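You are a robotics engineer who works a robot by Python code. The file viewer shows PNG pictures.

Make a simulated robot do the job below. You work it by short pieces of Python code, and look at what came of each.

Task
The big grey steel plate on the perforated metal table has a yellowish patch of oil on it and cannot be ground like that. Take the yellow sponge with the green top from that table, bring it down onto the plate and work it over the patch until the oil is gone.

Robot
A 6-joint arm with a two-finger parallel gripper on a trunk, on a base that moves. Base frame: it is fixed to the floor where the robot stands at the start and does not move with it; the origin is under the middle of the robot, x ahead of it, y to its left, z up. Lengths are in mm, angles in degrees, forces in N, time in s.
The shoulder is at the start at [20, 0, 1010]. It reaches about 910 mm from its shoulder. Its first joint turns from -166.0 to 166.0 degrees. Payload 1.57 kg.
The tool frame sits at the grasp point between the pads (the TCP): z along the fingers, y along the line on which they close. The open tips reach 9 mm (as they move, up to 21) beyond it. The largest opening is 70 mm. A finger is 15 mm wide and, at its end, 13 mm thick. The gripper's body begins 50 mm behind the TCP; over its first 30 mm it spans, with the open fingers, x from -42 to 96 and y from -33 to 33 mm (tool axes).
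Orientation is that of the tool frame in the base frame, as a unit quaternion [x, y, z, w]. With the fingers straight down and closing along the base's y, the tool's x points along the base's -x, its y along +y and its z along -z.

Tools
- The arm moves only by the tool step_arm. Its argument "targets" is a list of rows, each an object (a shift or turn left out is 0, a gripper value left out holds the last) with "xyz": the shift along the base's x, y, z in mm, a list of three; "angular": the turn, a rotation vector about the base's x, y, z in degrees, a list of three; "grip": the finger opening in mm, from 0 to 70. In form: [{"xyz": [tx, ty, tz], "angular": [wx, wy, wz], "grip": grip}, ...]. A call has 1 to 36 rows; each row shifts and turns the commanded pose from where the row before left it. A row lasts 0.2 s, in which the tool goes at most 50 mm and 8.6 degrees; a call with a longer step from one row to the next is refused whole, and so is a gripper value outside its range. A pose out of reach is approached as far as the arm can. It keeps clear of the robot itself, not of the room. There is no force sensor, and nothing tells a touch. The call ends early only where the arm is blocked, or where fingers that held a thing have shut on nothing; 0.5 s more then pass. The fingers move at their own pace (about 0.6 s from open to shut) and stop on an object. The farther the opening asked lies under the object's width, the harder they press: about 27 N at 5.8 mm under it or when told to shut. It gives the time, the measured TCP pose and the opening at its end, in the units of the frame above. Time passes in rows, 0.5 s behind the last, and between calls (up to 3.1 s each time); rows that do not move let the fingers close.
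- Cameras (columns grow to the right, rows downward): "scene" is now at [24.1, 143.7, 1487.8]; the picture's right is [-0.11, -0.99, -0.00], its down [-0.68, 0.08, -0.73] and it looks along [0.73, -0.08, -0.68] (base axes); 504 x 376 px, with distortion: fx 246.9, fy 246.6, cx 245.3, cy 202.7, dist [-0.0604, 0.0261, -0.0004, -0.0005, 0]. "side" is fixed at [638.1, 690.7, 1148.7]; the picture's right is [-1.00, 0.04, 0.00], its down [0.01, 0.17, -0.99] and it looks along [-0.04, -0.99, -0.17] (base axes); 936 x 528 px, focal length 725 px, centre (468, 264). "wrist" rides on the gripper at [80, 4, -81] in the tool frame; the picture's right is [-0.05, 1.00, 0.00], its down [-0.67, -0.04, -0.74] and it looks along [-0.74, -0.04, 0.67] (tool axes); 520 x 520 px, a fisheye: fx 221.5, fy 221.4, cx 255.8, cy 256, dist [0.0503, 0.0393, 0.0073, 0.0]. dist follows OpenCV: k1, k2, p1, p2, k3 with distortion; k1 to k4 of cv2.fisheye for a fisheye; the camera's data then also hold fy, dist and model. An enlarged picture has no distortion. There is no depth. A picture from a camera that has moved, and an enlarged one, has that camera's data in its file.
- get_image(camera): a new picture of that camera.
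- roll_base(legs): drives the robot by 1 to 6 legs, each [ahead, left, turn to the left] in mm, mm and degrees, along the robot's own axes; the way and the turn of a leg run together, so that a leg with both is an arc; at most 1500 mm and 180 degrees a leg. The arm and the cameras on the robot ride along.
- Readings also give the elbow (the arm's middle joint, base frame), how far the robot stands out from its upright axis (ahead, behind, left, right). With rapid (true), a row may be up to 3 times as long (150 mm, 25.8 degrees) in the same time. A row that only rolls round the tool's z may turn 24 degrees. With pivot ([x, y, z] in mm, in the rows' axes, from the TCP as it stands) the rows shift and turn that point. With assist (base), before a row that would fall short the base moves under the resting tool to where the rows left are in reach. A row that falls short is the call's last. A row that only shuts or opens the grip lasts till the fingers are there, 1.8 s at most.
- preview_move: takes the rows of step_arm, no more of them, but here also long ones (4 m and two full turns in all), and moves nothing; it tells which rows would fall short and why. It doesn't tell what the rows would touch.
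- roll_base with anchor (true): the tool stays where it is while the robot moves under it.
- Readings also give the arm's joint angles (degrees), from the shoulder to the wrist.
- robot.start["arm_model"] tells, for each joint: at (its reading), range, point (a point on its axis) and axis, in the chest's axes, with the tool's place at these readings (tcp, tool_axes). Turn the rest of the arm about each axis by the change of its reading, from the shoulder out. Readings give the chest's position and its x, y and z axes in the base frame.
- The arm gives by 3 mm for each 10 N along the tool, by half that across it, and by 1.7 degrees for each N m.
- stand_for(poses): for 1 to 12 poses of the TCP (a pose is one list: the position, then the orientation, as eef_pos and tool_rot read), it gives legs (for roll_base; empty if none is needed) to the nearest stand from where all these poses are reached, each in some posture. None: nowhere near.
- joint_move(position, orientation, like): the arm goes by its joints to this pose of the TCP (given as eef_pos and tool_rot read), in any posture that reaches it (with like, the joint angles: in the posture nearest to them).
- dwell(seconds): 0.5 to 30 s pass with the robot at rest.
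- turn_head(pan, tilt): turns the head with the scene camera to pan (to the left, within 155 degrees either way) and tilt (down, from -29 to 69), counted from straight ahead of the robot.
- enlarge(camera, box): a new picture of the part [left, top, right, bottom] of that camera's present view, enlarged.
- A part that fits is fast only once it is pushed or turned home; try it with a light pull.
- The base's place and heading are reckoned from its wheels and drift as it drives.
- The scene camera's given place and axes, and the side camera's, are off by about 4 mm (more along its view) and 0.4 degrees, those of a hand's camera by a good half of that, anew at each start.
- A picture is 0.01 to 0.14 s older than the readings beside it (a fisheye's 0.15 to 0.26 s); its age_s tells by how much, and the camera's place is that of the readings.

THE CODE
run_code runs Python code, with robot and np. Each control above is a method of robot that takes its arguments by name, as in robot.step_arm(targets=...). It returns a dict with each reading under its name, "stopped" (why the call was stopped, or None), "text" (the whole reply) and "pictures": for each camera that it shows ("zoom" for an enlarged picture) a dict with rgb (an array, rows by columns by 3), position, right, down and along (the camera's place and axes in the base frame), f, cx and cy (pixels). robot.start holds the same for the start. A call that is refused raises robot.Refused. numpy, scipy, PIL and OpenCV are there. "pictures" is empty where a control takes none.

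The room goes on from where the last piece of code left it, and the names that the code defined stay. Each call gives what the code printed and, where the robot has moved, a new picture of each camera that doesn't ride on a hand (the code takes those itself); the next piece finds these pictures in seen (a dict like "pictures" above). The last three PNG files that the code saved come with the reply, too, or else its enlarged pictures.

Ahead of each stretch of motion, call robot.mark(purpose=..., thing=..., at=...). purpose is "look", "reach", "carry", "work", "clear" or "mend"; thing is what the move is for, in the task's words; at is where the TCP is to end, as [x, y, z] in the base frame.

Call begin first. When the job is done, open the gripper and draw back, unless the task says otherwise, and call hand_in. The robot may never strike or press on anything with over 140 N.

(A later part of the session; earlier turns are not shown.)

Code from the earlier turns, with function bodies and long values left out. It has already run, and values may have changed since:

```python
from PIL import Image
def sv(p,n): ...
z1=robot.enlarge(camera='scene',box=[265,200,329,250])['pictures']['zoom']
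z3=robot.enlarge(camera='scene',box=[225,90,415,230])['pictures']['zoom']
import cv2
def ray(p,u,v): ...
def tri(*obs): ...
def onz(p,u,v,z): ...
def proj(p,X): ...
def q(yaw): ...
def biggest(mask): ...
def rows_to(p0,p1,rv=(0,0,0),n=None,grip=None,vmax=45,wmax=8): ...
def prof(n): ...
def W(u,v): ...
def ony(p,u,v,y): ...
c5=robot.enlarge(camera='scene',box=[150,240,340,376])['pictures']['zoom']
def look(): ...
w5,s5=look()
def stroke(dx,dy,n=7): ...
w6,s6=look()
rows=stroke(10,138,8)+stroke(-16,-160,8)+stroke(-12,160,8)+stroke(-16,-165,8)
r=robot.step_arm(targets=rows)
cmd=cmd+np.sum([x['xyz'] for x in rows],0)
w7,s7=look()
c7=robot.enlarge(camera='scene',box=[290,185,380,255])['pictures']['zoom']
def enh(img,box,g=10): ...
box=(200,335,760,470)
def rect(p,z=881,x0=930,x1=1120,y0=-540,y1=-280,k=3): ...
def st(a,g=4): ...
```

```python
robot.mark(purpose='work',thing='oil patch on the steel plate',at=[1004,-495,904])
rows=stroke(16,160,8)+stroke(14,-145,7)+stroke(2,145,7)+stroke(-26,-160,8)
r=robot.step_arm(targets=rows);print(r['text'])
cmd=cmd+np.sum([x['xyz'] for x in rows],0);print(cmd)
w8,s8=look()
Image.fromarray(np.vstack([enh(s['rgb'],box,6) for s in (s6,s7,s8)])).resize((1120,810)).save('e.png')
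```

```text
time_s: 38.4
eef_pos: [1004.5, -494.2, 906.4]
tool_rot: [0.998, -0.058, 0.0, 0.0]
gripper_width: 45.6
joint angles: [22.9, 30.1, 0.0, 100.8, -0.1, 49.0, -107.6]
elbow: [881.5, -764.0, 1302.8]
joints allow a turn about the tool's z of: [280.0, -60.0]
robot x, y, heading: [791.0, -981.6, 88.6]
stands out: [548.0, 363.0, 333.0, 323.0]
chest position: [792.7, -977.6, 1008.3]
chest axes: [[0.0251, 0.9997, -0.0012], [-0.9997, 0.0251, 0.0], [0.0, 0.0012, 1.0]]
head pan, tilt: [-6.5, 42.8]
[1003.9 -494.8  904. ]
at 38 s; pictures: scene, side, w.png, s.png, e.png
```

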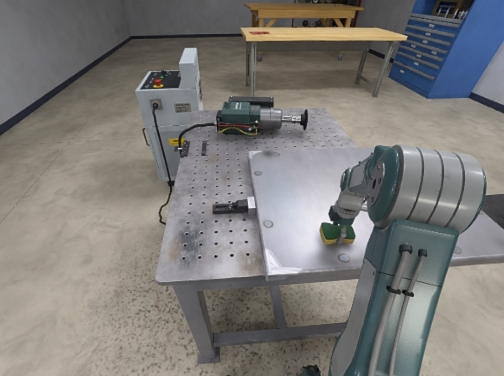

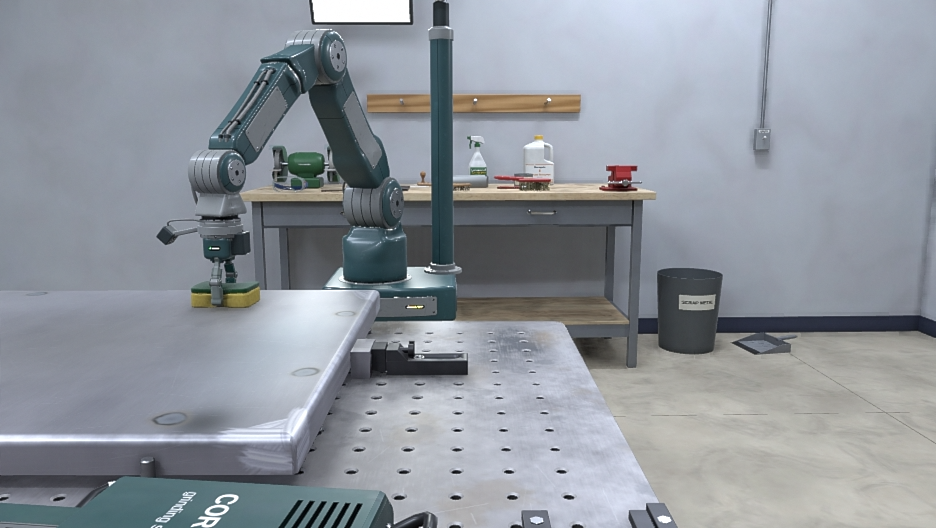

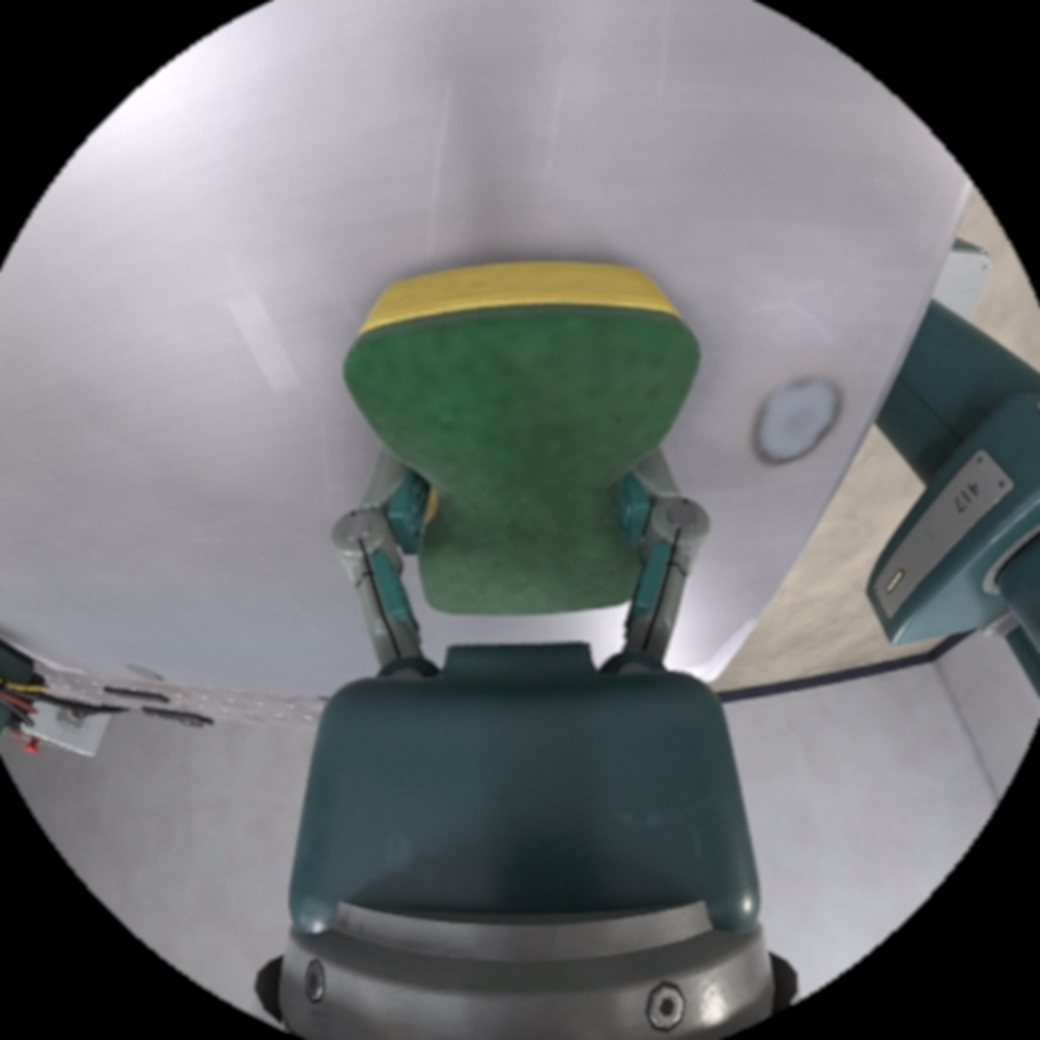

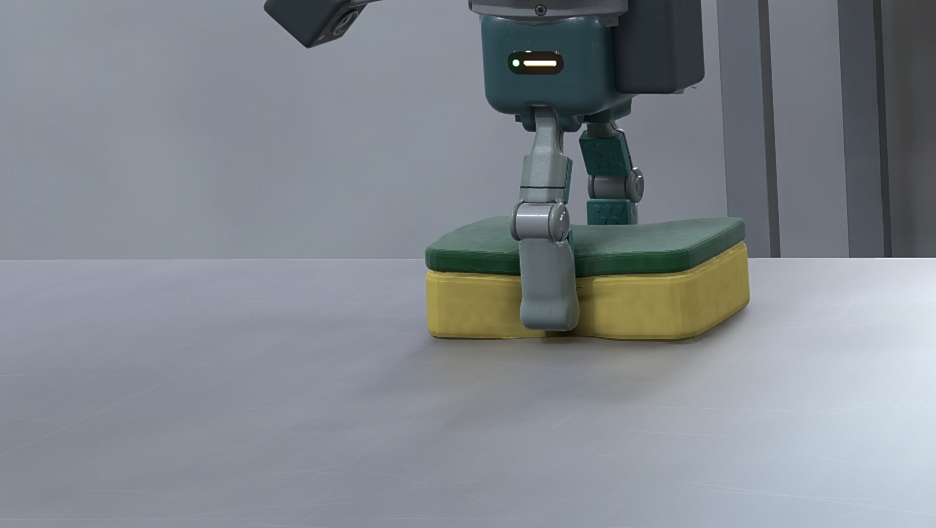

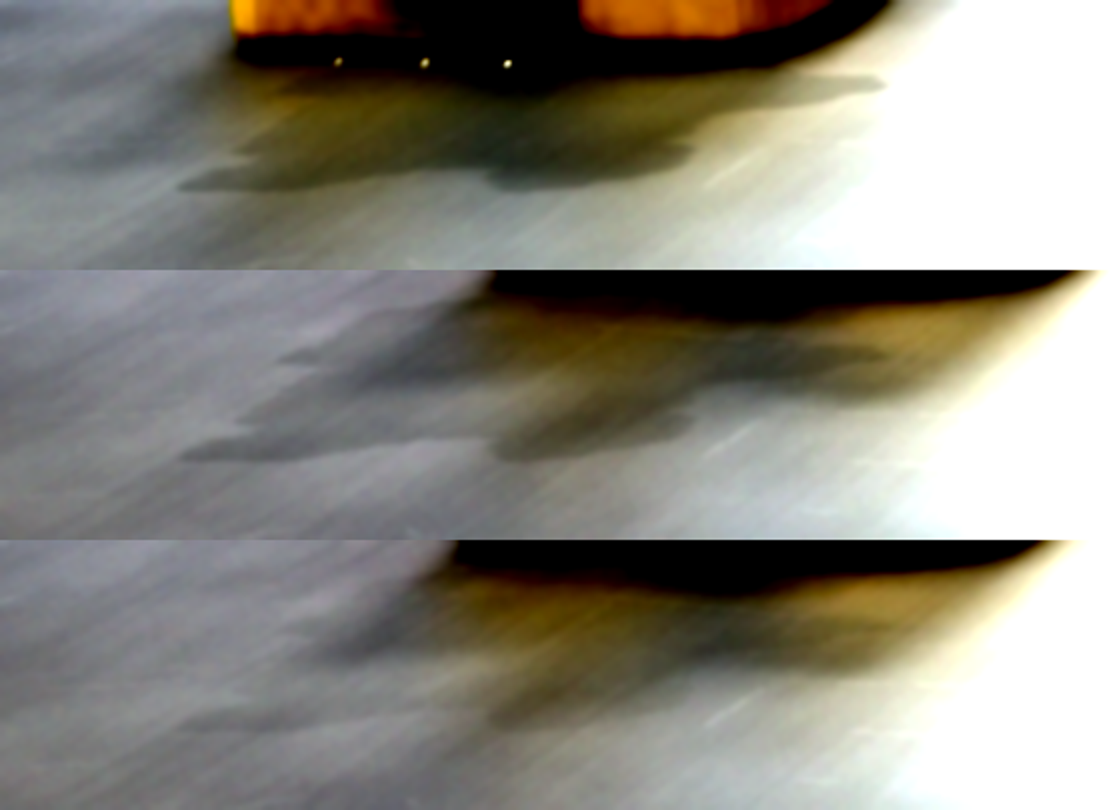

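```python
robot.mark(purpose='carry',thing='sponge back to the table',at=[904,-430,961])
steps=[(0,0,8),(-8,5,16),(-24,15,16),(-32,21,10),(-25,17,5),(-11,7,2)]
r=robot.step_arm(targets=[{'xyz':list(map(float,s))} for s in steps]);print(r['text'])
cmd=cmd+np.sum(steps,0);print(cmd)
w9,s9=look()
c9=robot.enlarge(camera='scene',box=[270,175,360,255])['pictures']['zoom']
Image.fromarray(np.vstack([enh(s['rgb'],(200,300,760,470),6) for s in (s7,s8,s9)])).resize((1120,1020)).save('e.png')
```

```text
time_s: 40.1
eef_pos: [904.5, -429.9, 961.6]
tool_rot: [0.998, -0.058, 0.0, 0.003]
gripper_width: 46.5
joint angles: [10.3, 29.9, 0.0, 91.0, -0.1, 59.4, -95.0]
elbow: [837.6, -751.9, 1305.2]
joints allow a turn about the tool's z of: [260.0, -70.0]
robot x, y, heading: [791.0, -981.6, 88.6]
stands out: [603.0, 363.0, 333.0, 323.0]
chest position: [792.3, -977.3, 1008.3]
chest axes: [[0.0251, 0.9997, -0.0015], [-0.9997, 0.0251, -0.0004], [-0.0004, 0.0015, 1.0]]
head pan, tilt: [-6.5, 42.8]
[ 903.9 -429.8  961. ]
at 40 s; pictures: scene, side, w.png, s.png, e.png
```

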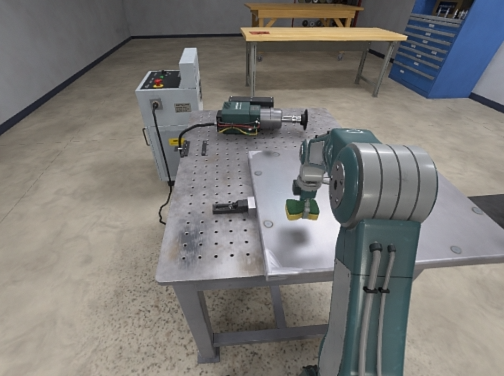

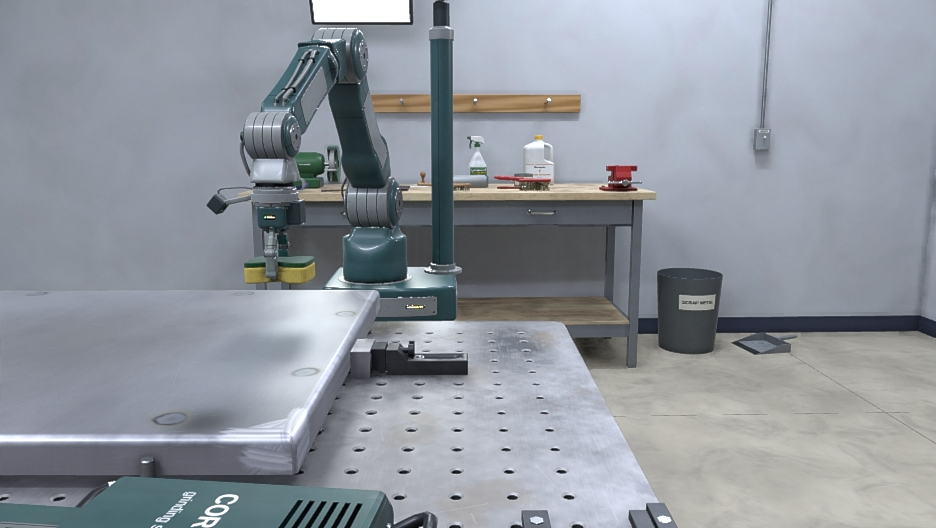

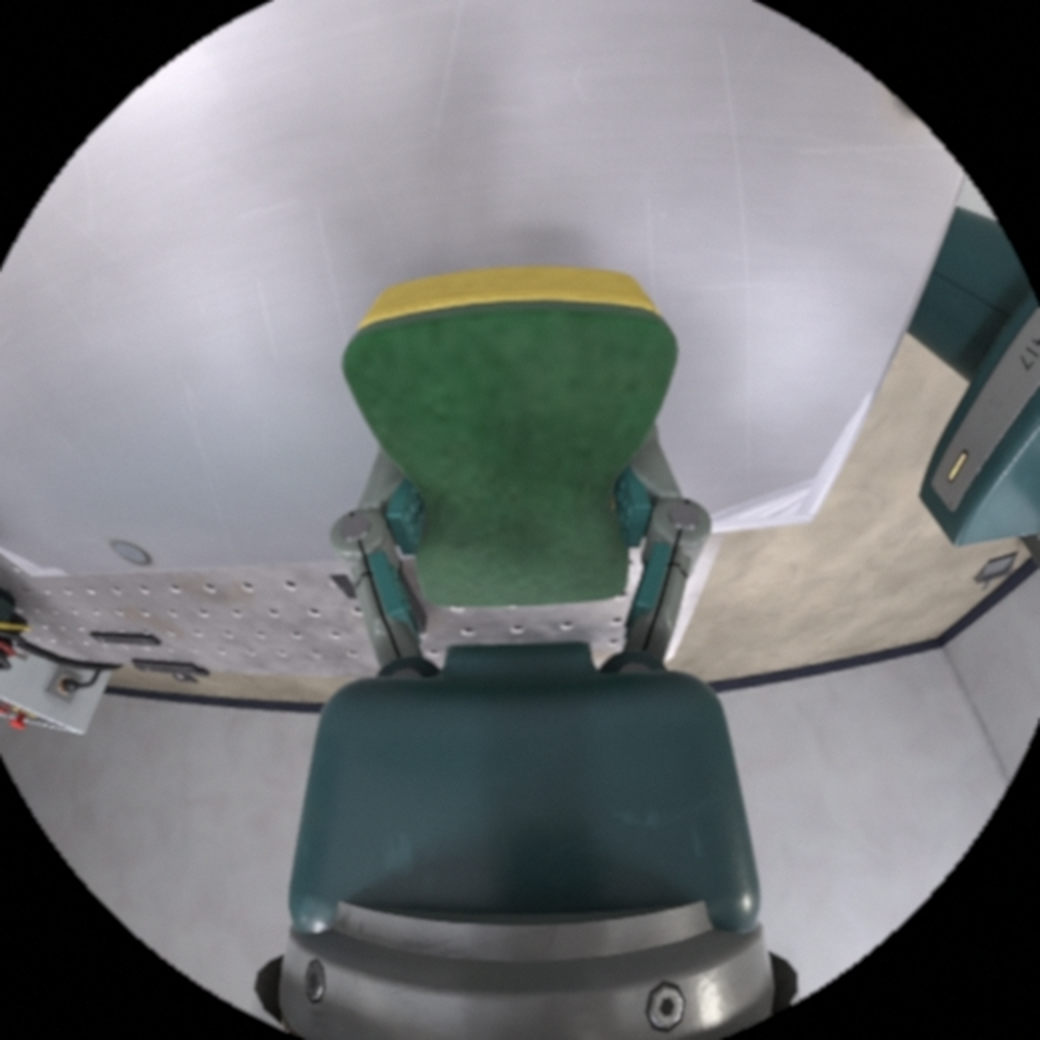

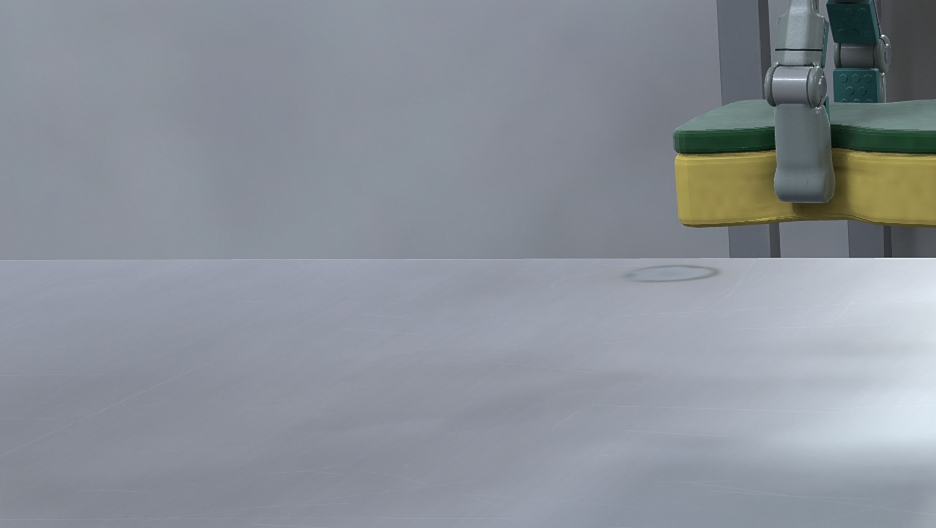

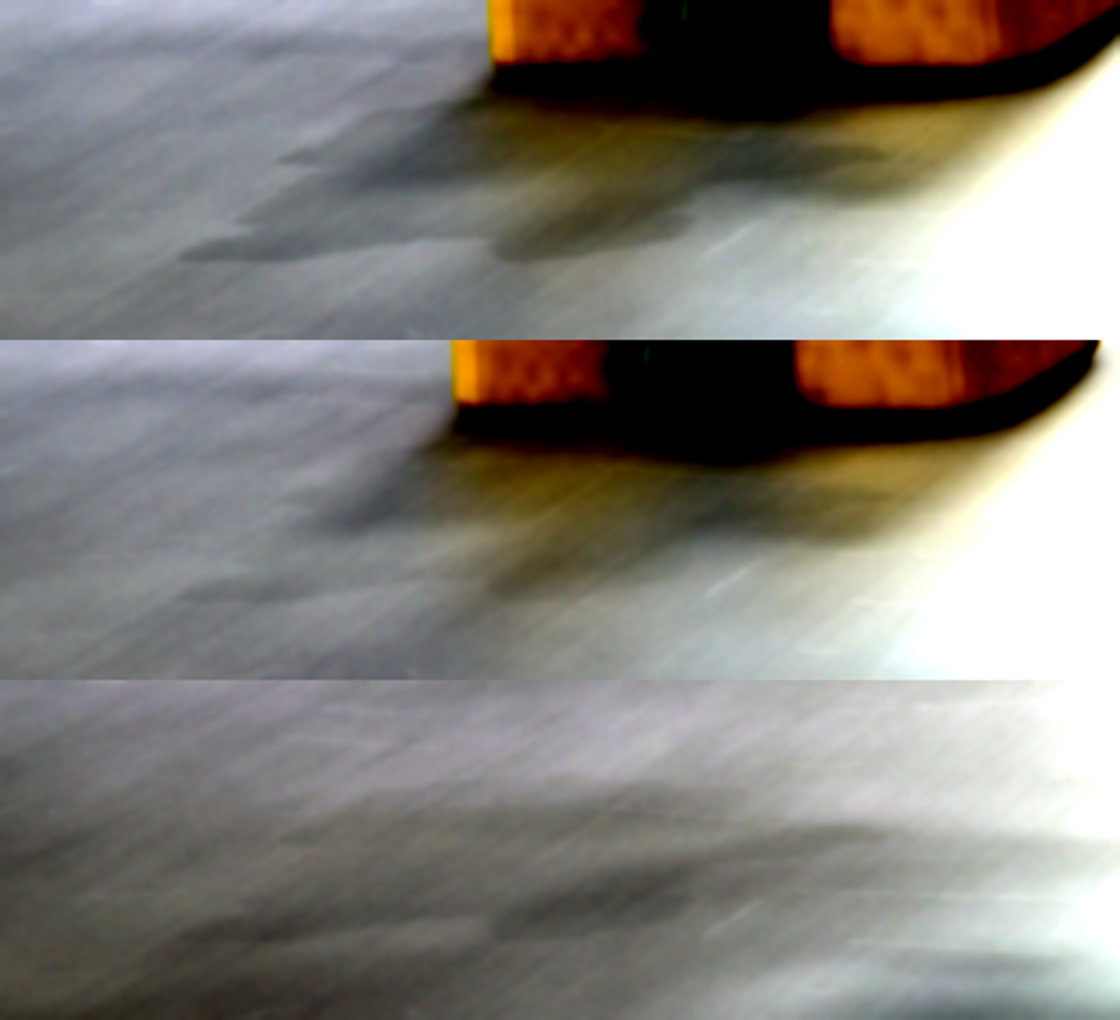

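```python
robot.dwell(seconds=5)
w10,s10=look()
b=(200,300,760,470)
d=cv2.GaussianBlur(s10['rgb'].astype('float32')-s9['rgb'].astype('float32'),(0,0),2.5)[b[1]:b[3],b[0]:b[2]]
d=np.clip((d-np.median(d.reshape(-1,3),0))*40+128,0,255).astype('uint8')
Image.fromarray(np.vstack([enh(s9['rgb'],b,6),enh(s10['rgb'],b,6),d])).resize((1120,1020)).save('e.png')
```

```text
at 45 s; pictures: scene, side, w.png, s.png, e.png
```

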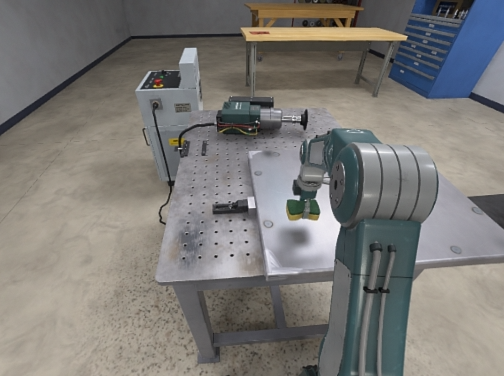

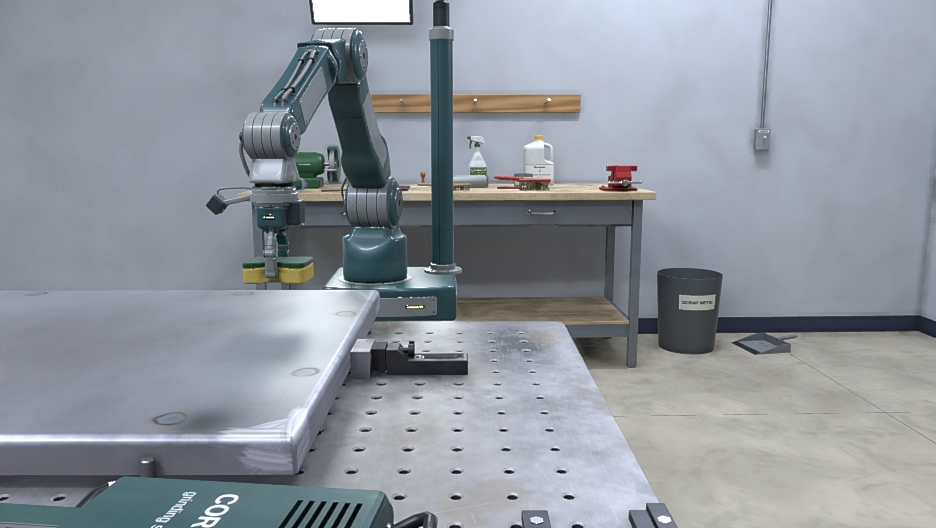

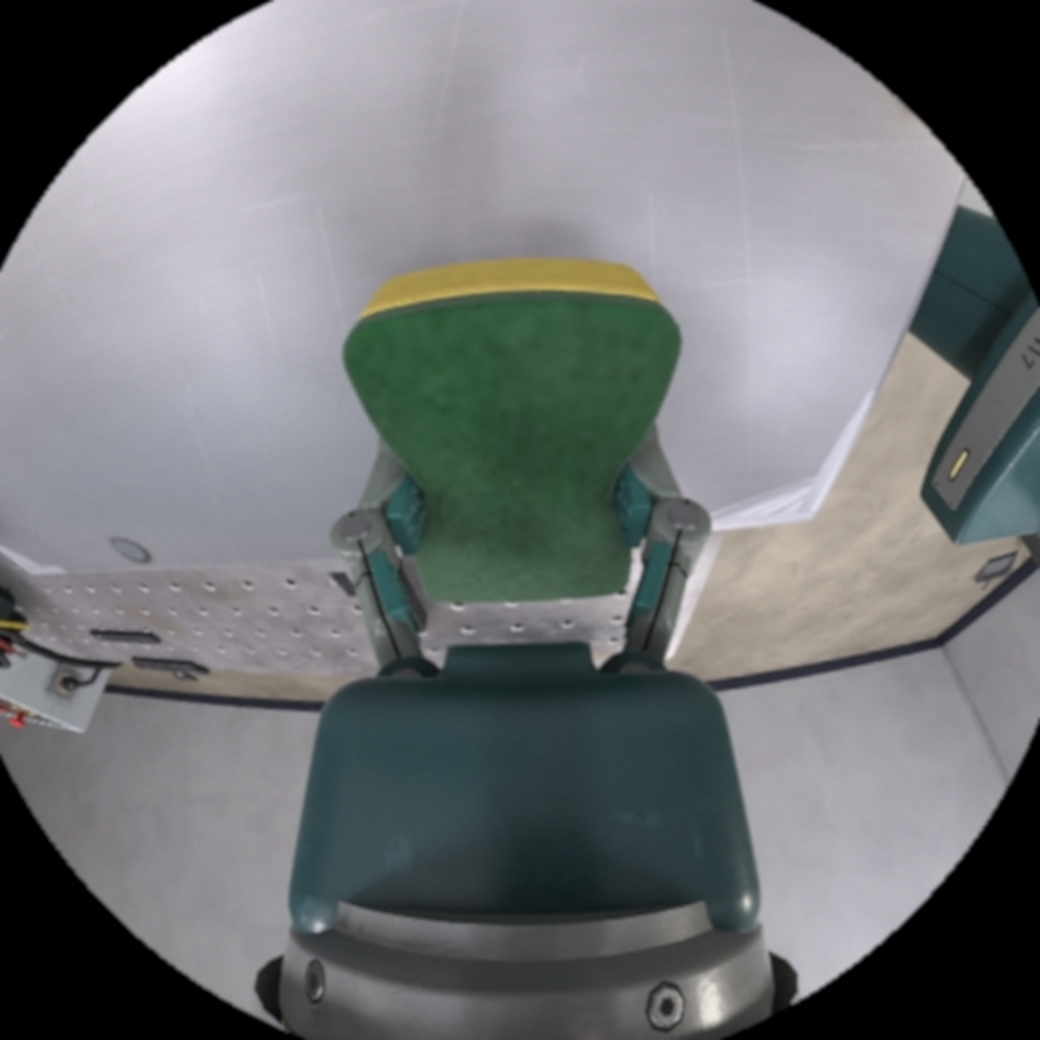

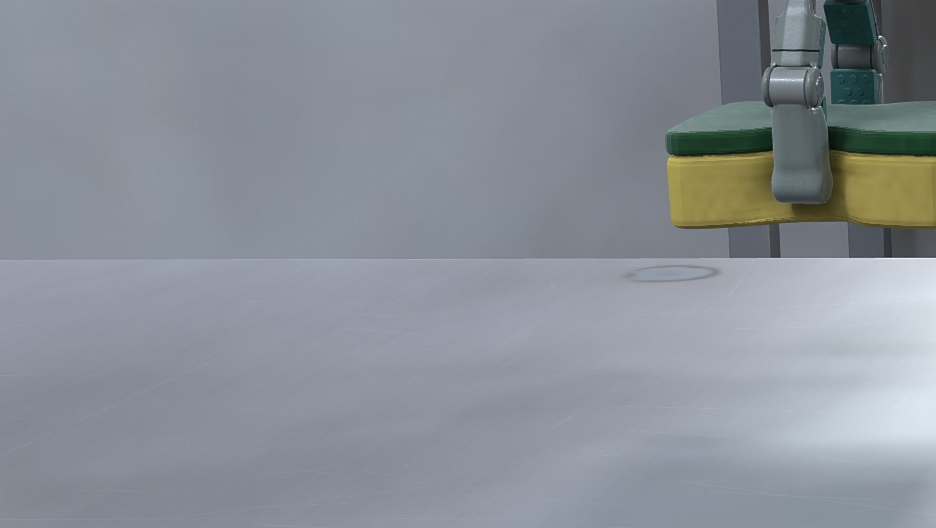

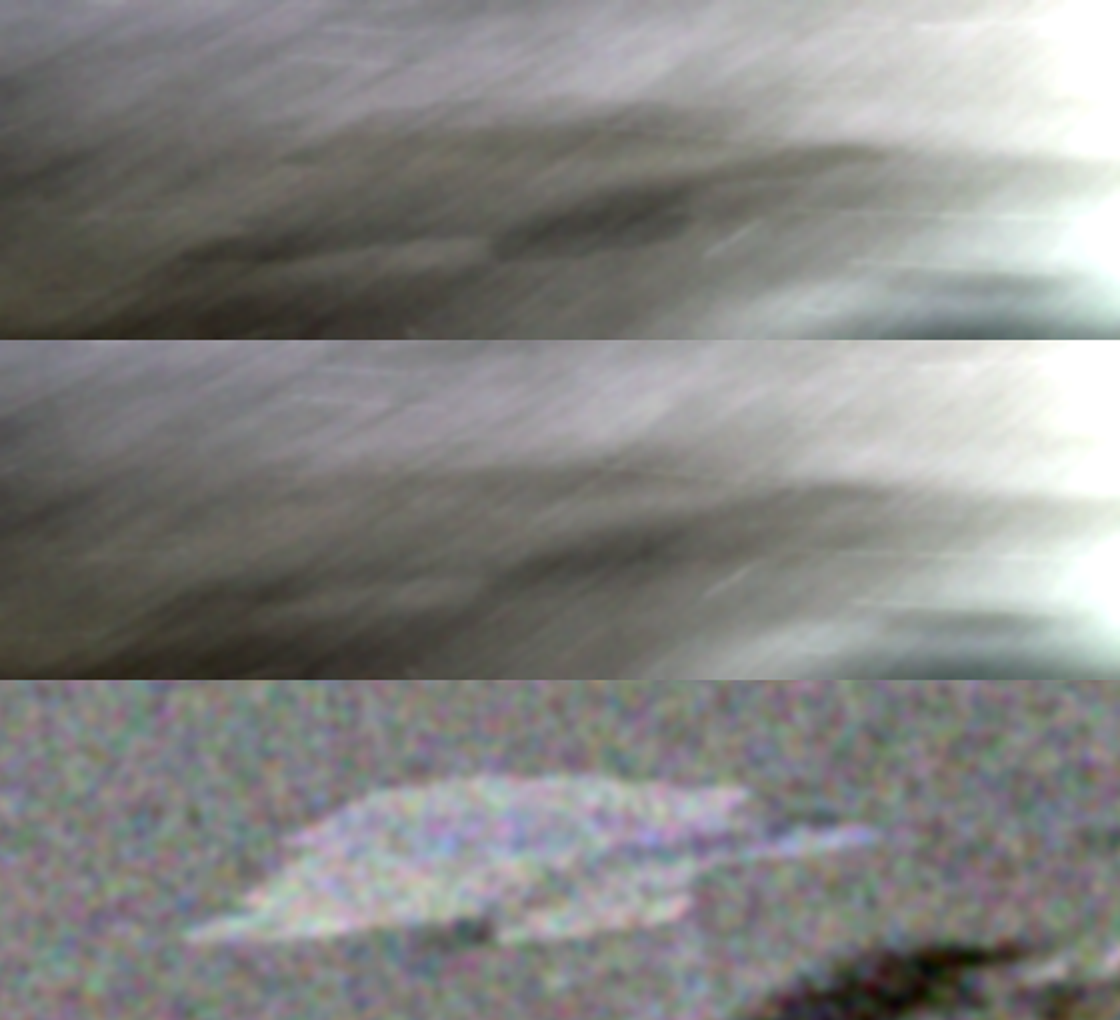

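```python
print('foot now',onz(c5,185,330,0),onz(c5,126,335,0),'wheel',onz(c5,192,367,100))
robot.mark(purpose='carry',thing='sponge back to the table',at=[545,-340,961])
r=robot.roll_base(legs=[[-10,340,0],[0,727,-88.6],[0,260,0]]);print(r['text'],r['stopped']);back=r
w11=robot.get_image(camera='wrist')['pictures']['wrist']
Image.fromarray(w11['rgb']).resize((1040,1040),Image.LANCZOS).save('w.png')
c11=robot.enlarge(camera='scene',box=[130,150,300,277])['pictures']['zoom']
Image.fromarray(c11['rgb']).resize((1008,752),Image.LANCZOS).save('c.png')
s11=robot.enlarge(camera='side',box=[400,210,640,345])['pictures']['zoom'];sv(s11,'s.png')
print(proj(s11,r['eef_pos']))
```

```text
foot now [ 565.9 -573.6    0. ] [ 448.5 -566.     0. ] wheel [ 580.6 -658.1  100. ]
time_s: 53.1
eef_pos: [537.2, -321.6, 961.9]
tool_rot: [-0.685, 0.728, 0.001, -0.002]
gripper_width: 46.5
joint angles: [10.3, 29.9, 0.0, 91.0, -0.1, 59.3, -95.1]
elbow: [212.5, -274.2, 1303.2]
robot x, y, heading: [-16.1, -238.3, 1.8]
stands out: [603.0, 334.0, 298.0, 307.0]
chest position: [-15.5, -242.4, 1007.7]
chest axes: [[0.9995, 0.0307, -0.0015], [-0.0307, 0.9995, -0.0005], [0.0014, 0.0005, 1.0]]
head pan, tilt: [-6.5, 42.8]
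cut short: leg 2 None
(np.float64(441.1283765169396), np.float64(250.24617524414433))
at 53 s; pictures: scene, side, w.png, c.png, s.png
```

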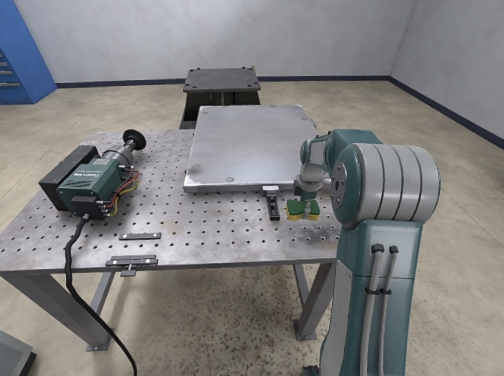

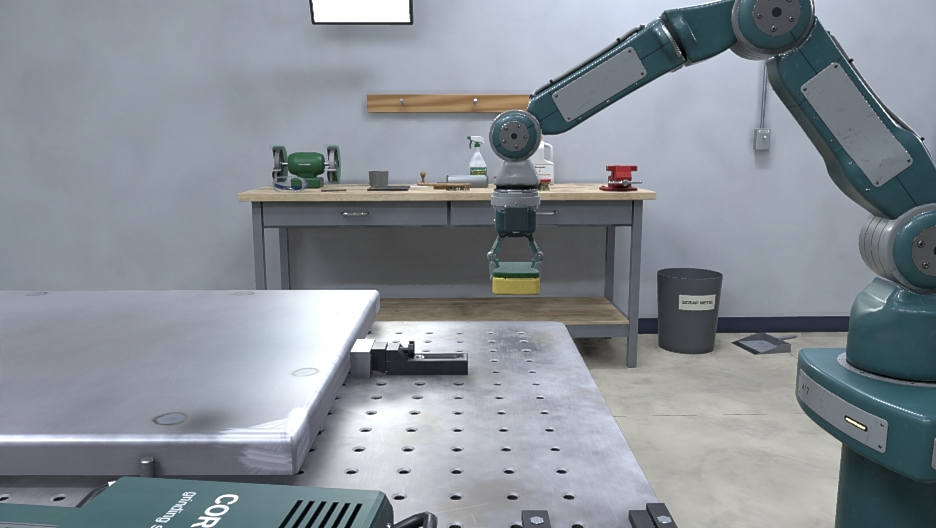

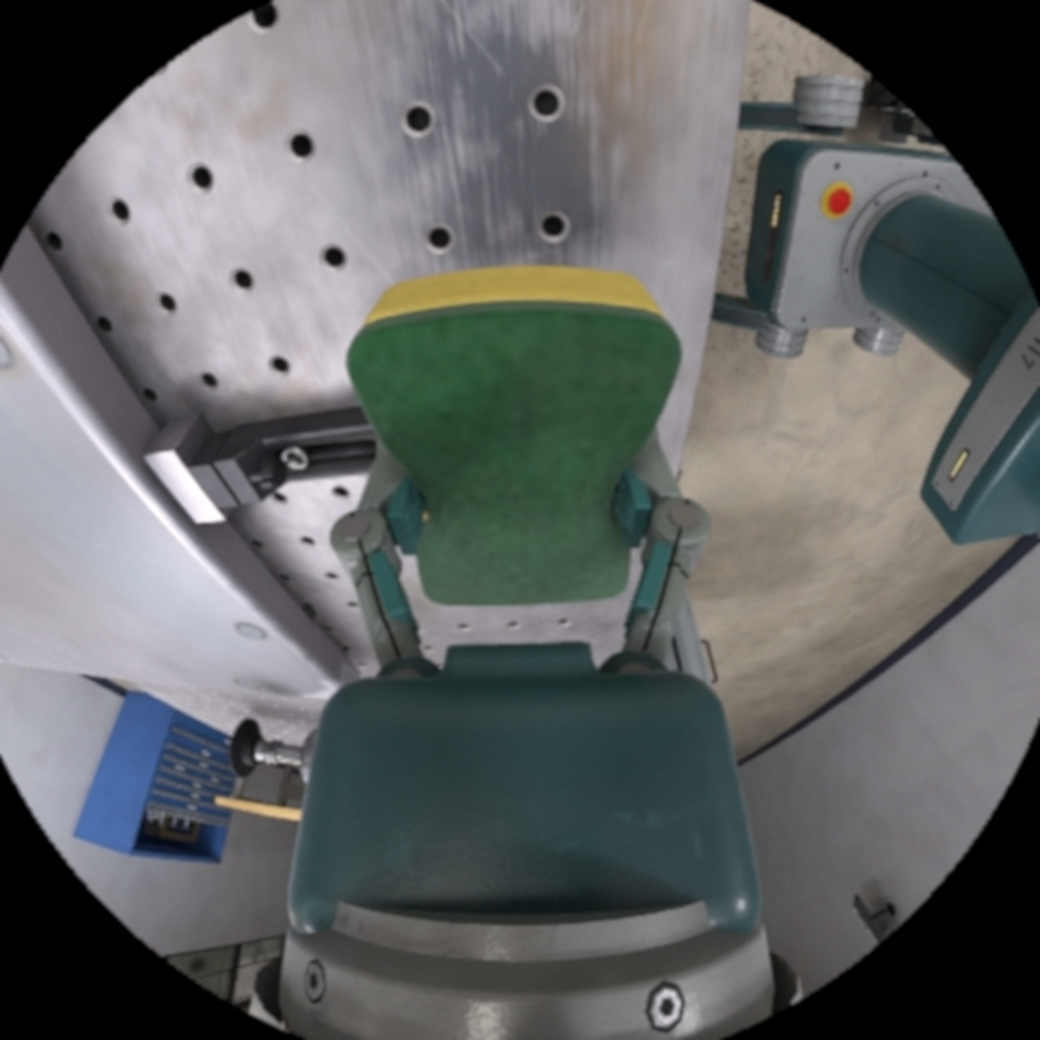

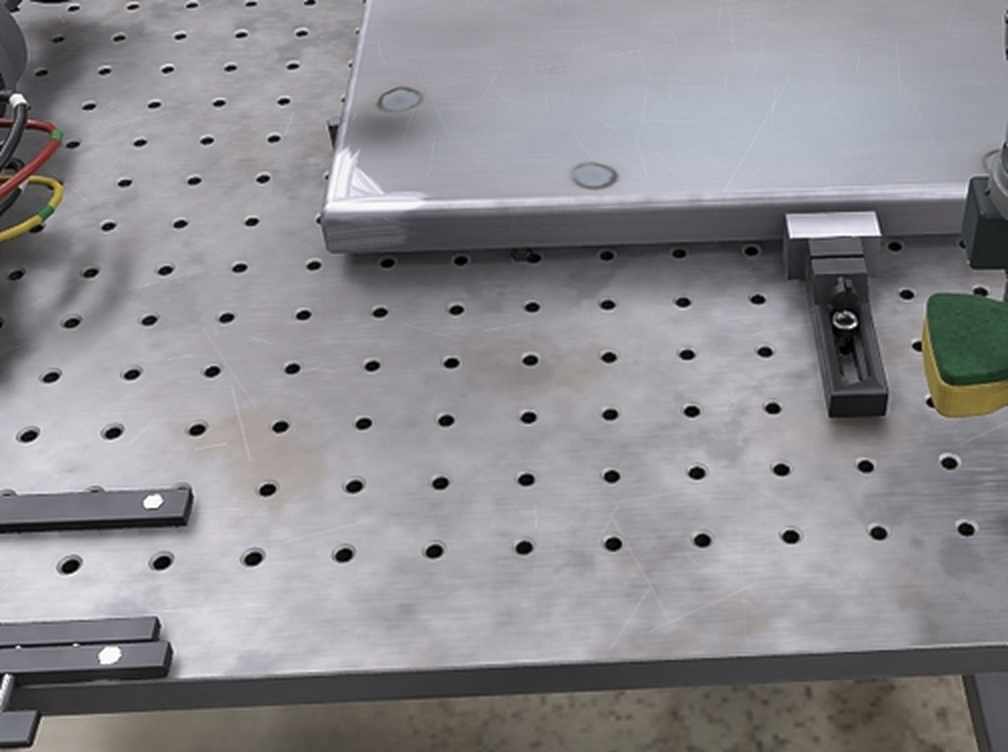

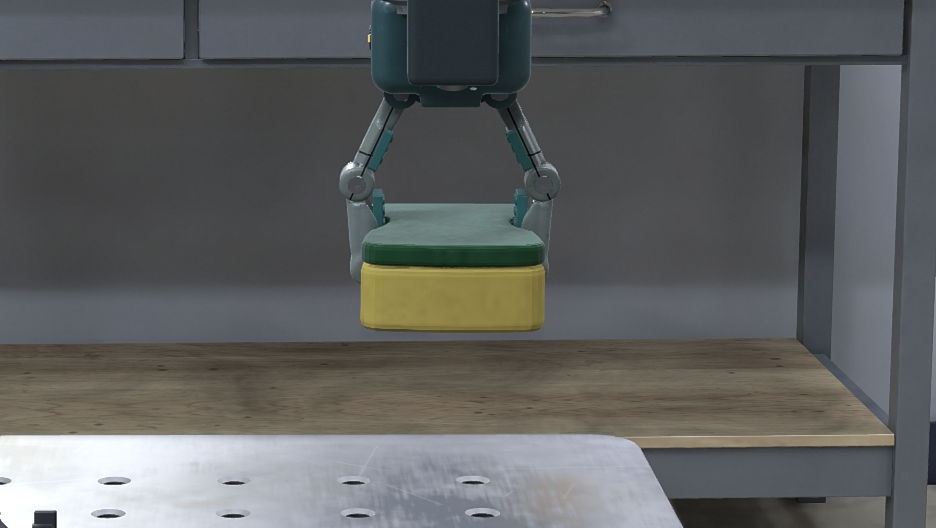

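```python
A=np.array([onz(z3,164,241,880),onz(z3,68,209,880),onz(z1,307,314,830)]);B=np.array([onz(c11,297,87.5,880),onz(c11,199.5,49.5,880),onz(c11,306.5,271.5,830)])
print(B-A)
dr=(B-A)[:2].mean(0)
assert np.linalg.norm(dr)<40
if np.linalg.norm((B-A)[2]-dr)<12: dr=(B-A)[2]
tgt=np.array([568.5,-96,855.])+dr;print(tgt)
p0=np.array(back['eef_pos']);d=tgt-p0
wh=np.array([.06,.13,.17,.18,.17,.14,.09,.045,.015,0,0]);wh/=wh.sum()
wv=np.array([0,.01,.03,.06,.10,.15,.18,.18,.15,.10,.04]);wv/=wv.sum()
rows=[{'xyz':[d[0]*a,d[1]*a,d[2]*b],'angular':[0,0,-1.7*a]} for a,b in zip(wh,wv)]
pv=robot.preview_move(targets=rows)['text'];print(pv)
if 'every row' in pv:
    robot.mark(purpose='carry',thing='sponge back to the table',at=tgt.tolist())
    r=robot.step_arm(targets=rows);print(r['text'])
    s12=robot.enlarge(camera='side',box=[400,310,610,445])['pictures']['zoom'];sv(s12,'s.png')
```

```text
[[ 4.6 19.5  0. ]
 [ 4.2 21.5  0. ]
 [ 5.4 13.5  0. ]]
[573.9 -82.5 855. ]
every row is in reach
time_s: 55.9
eef_pos: [573.7, -82.7, 854.9]
tool_rot: [-0.676, 0.737, 0.0, -0.002]
gripper_width: 46.1
joint angles: [-13.8, 45.5, 0.0, 82.0, -0.1, 52.5, -69.3]
elbow: [278.0, -165.5, 1234.7]
joints allow a turn about the tool's z of: [240.0, -100.0]
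robot x, y, heading: [-16.1, -238.7, 1.8]
stands out: [650.0, 334.0, 299.0, 307.0]
chest position: [-15.5, -242.0, 1007.7]
chest axes: [[0.9995, 0.0306, -0.0015], [-0.0306, 0.9995, -0.0012], [0.0015, 0.0013, 1.0]]
head pan, tilt: [-6.5, 42.8]
at 56 s; pictures: scene, side, s.png
```

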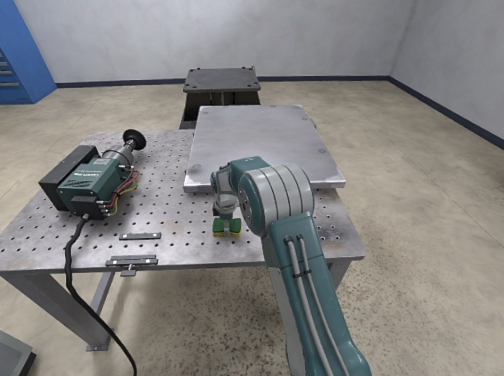

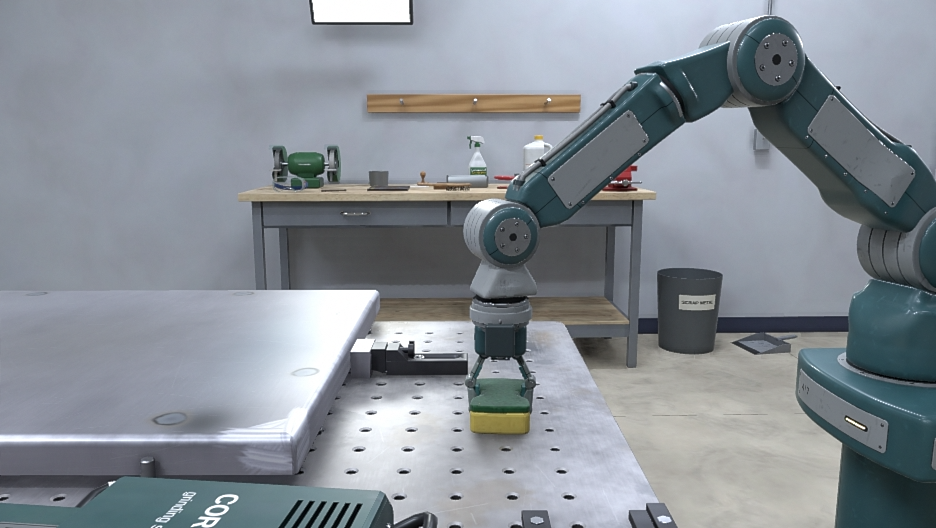

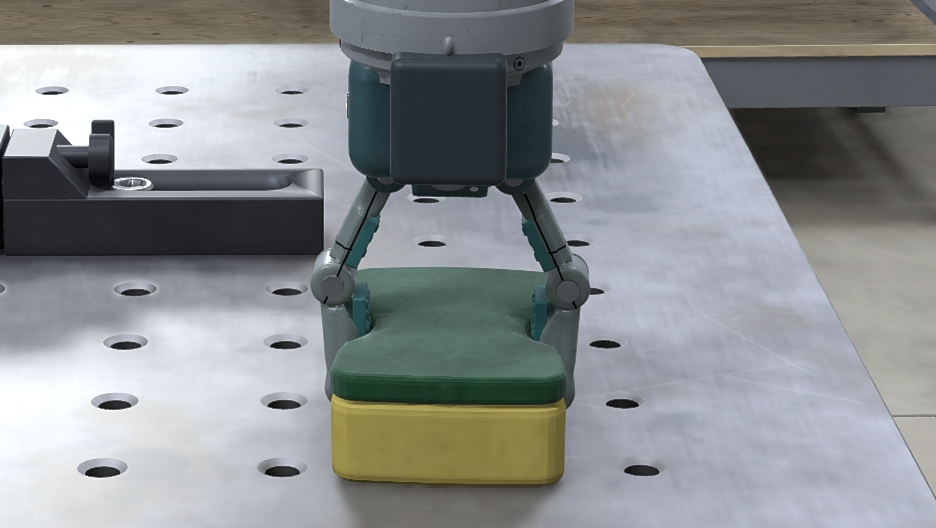

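```python
robot.mark(purpose='clear',thing='yellow sponge with the green top',at=[474,-162,1025])
rows=[{'grip':70},{'xyz':[0,0,12]},{'xyz':[0,0,28]},{'xyz':[-10,-8,40]},{'xyz':[-24,-19,36]},{'xyz':[-30,-24,28]},{'xyz':[-25,-20,19]},{'xyz':[-11,-9,7]}]
r=robot.step_arm(targets=rows);print(r['text'])
s13=robot.enlarge(camera='side',box=[130,275,290,355])['pictures']['zoom'];sv(s13,'s.png')
c13=robot.enlarge(camera='scene',box=[170,95,360,245])['pictures']['zoom'];Image.fromarray(c13['rgb']).resize((1008,752),Image.LANCZOS).save('c.png')
c14=robot.enlarge(camera='scene',box=[250,128,320,178])['pictures']['zoom'];sv(c14,'c2.png')
print(proj(c14,[1008,-362,880]))
```

```text
time_s: 58.5
eef_pos: [475.0, -162.3, 1025.2]
tool_rot: [-0.676, 0.737, -0.001, -0.001]
gripper_width: 70.0
joint angles: [-7.8, 16.8, 0.0, 100.1, -0.1, 63.1, -75.3]
elbow: [143.6, -217.4, 1345.3]
joints allow a turn about the tool's z of: [240.0, -90.0]
robot x, y, heading: [-16.1, -238.8, 1.8]
stands out: [547.0, 334.0, 299.0, 307.0]
chest position: [-15.9, -242.5, 1007.7]
chest axes: [[0.9995, 0.0307, -0.0012], [-0.0307, 0.9995, -0.0008], [0.0011, 0.0008, 1.0]]
head pan, tilt: [-6.5, 42.8]
(np.float64(240.9121452648481), np.float64(167.96174030537037))
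at 59 s; pictures: scene, side, s.png, c.png, c2.png
```

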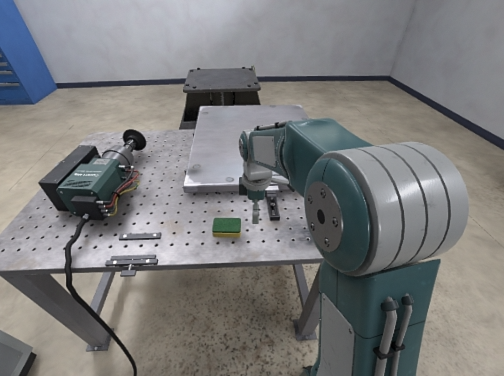

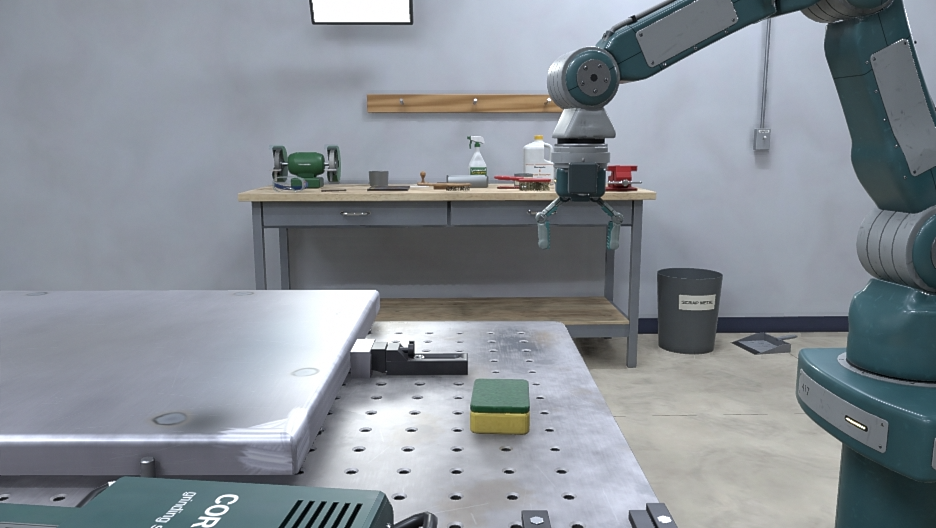

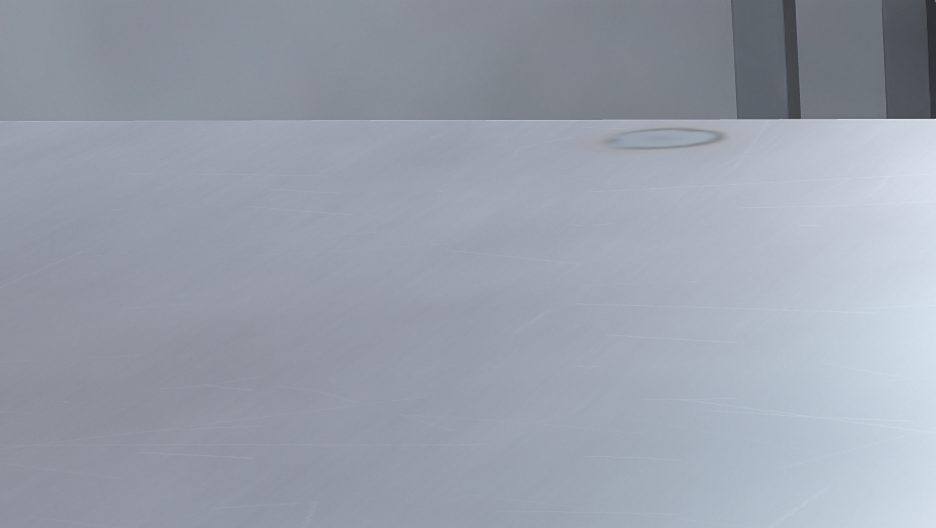

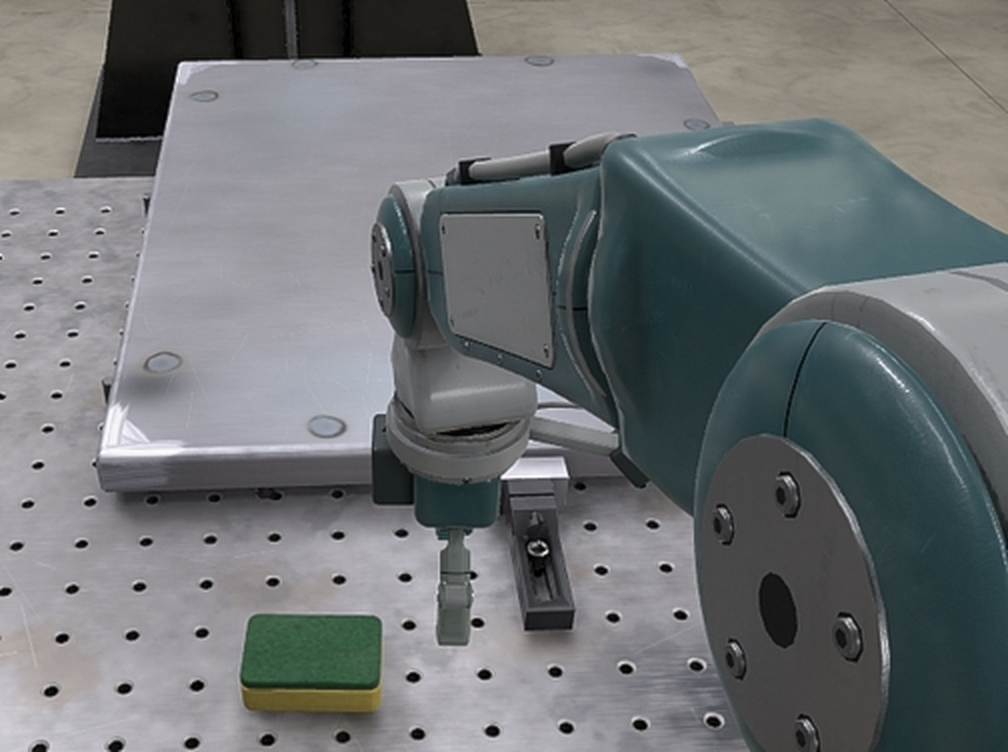

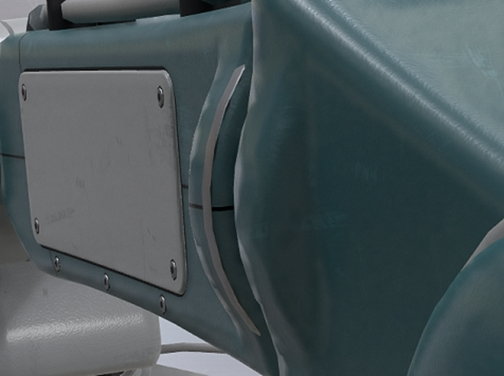

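Request:
hand_in()

```text
Handed in.
```

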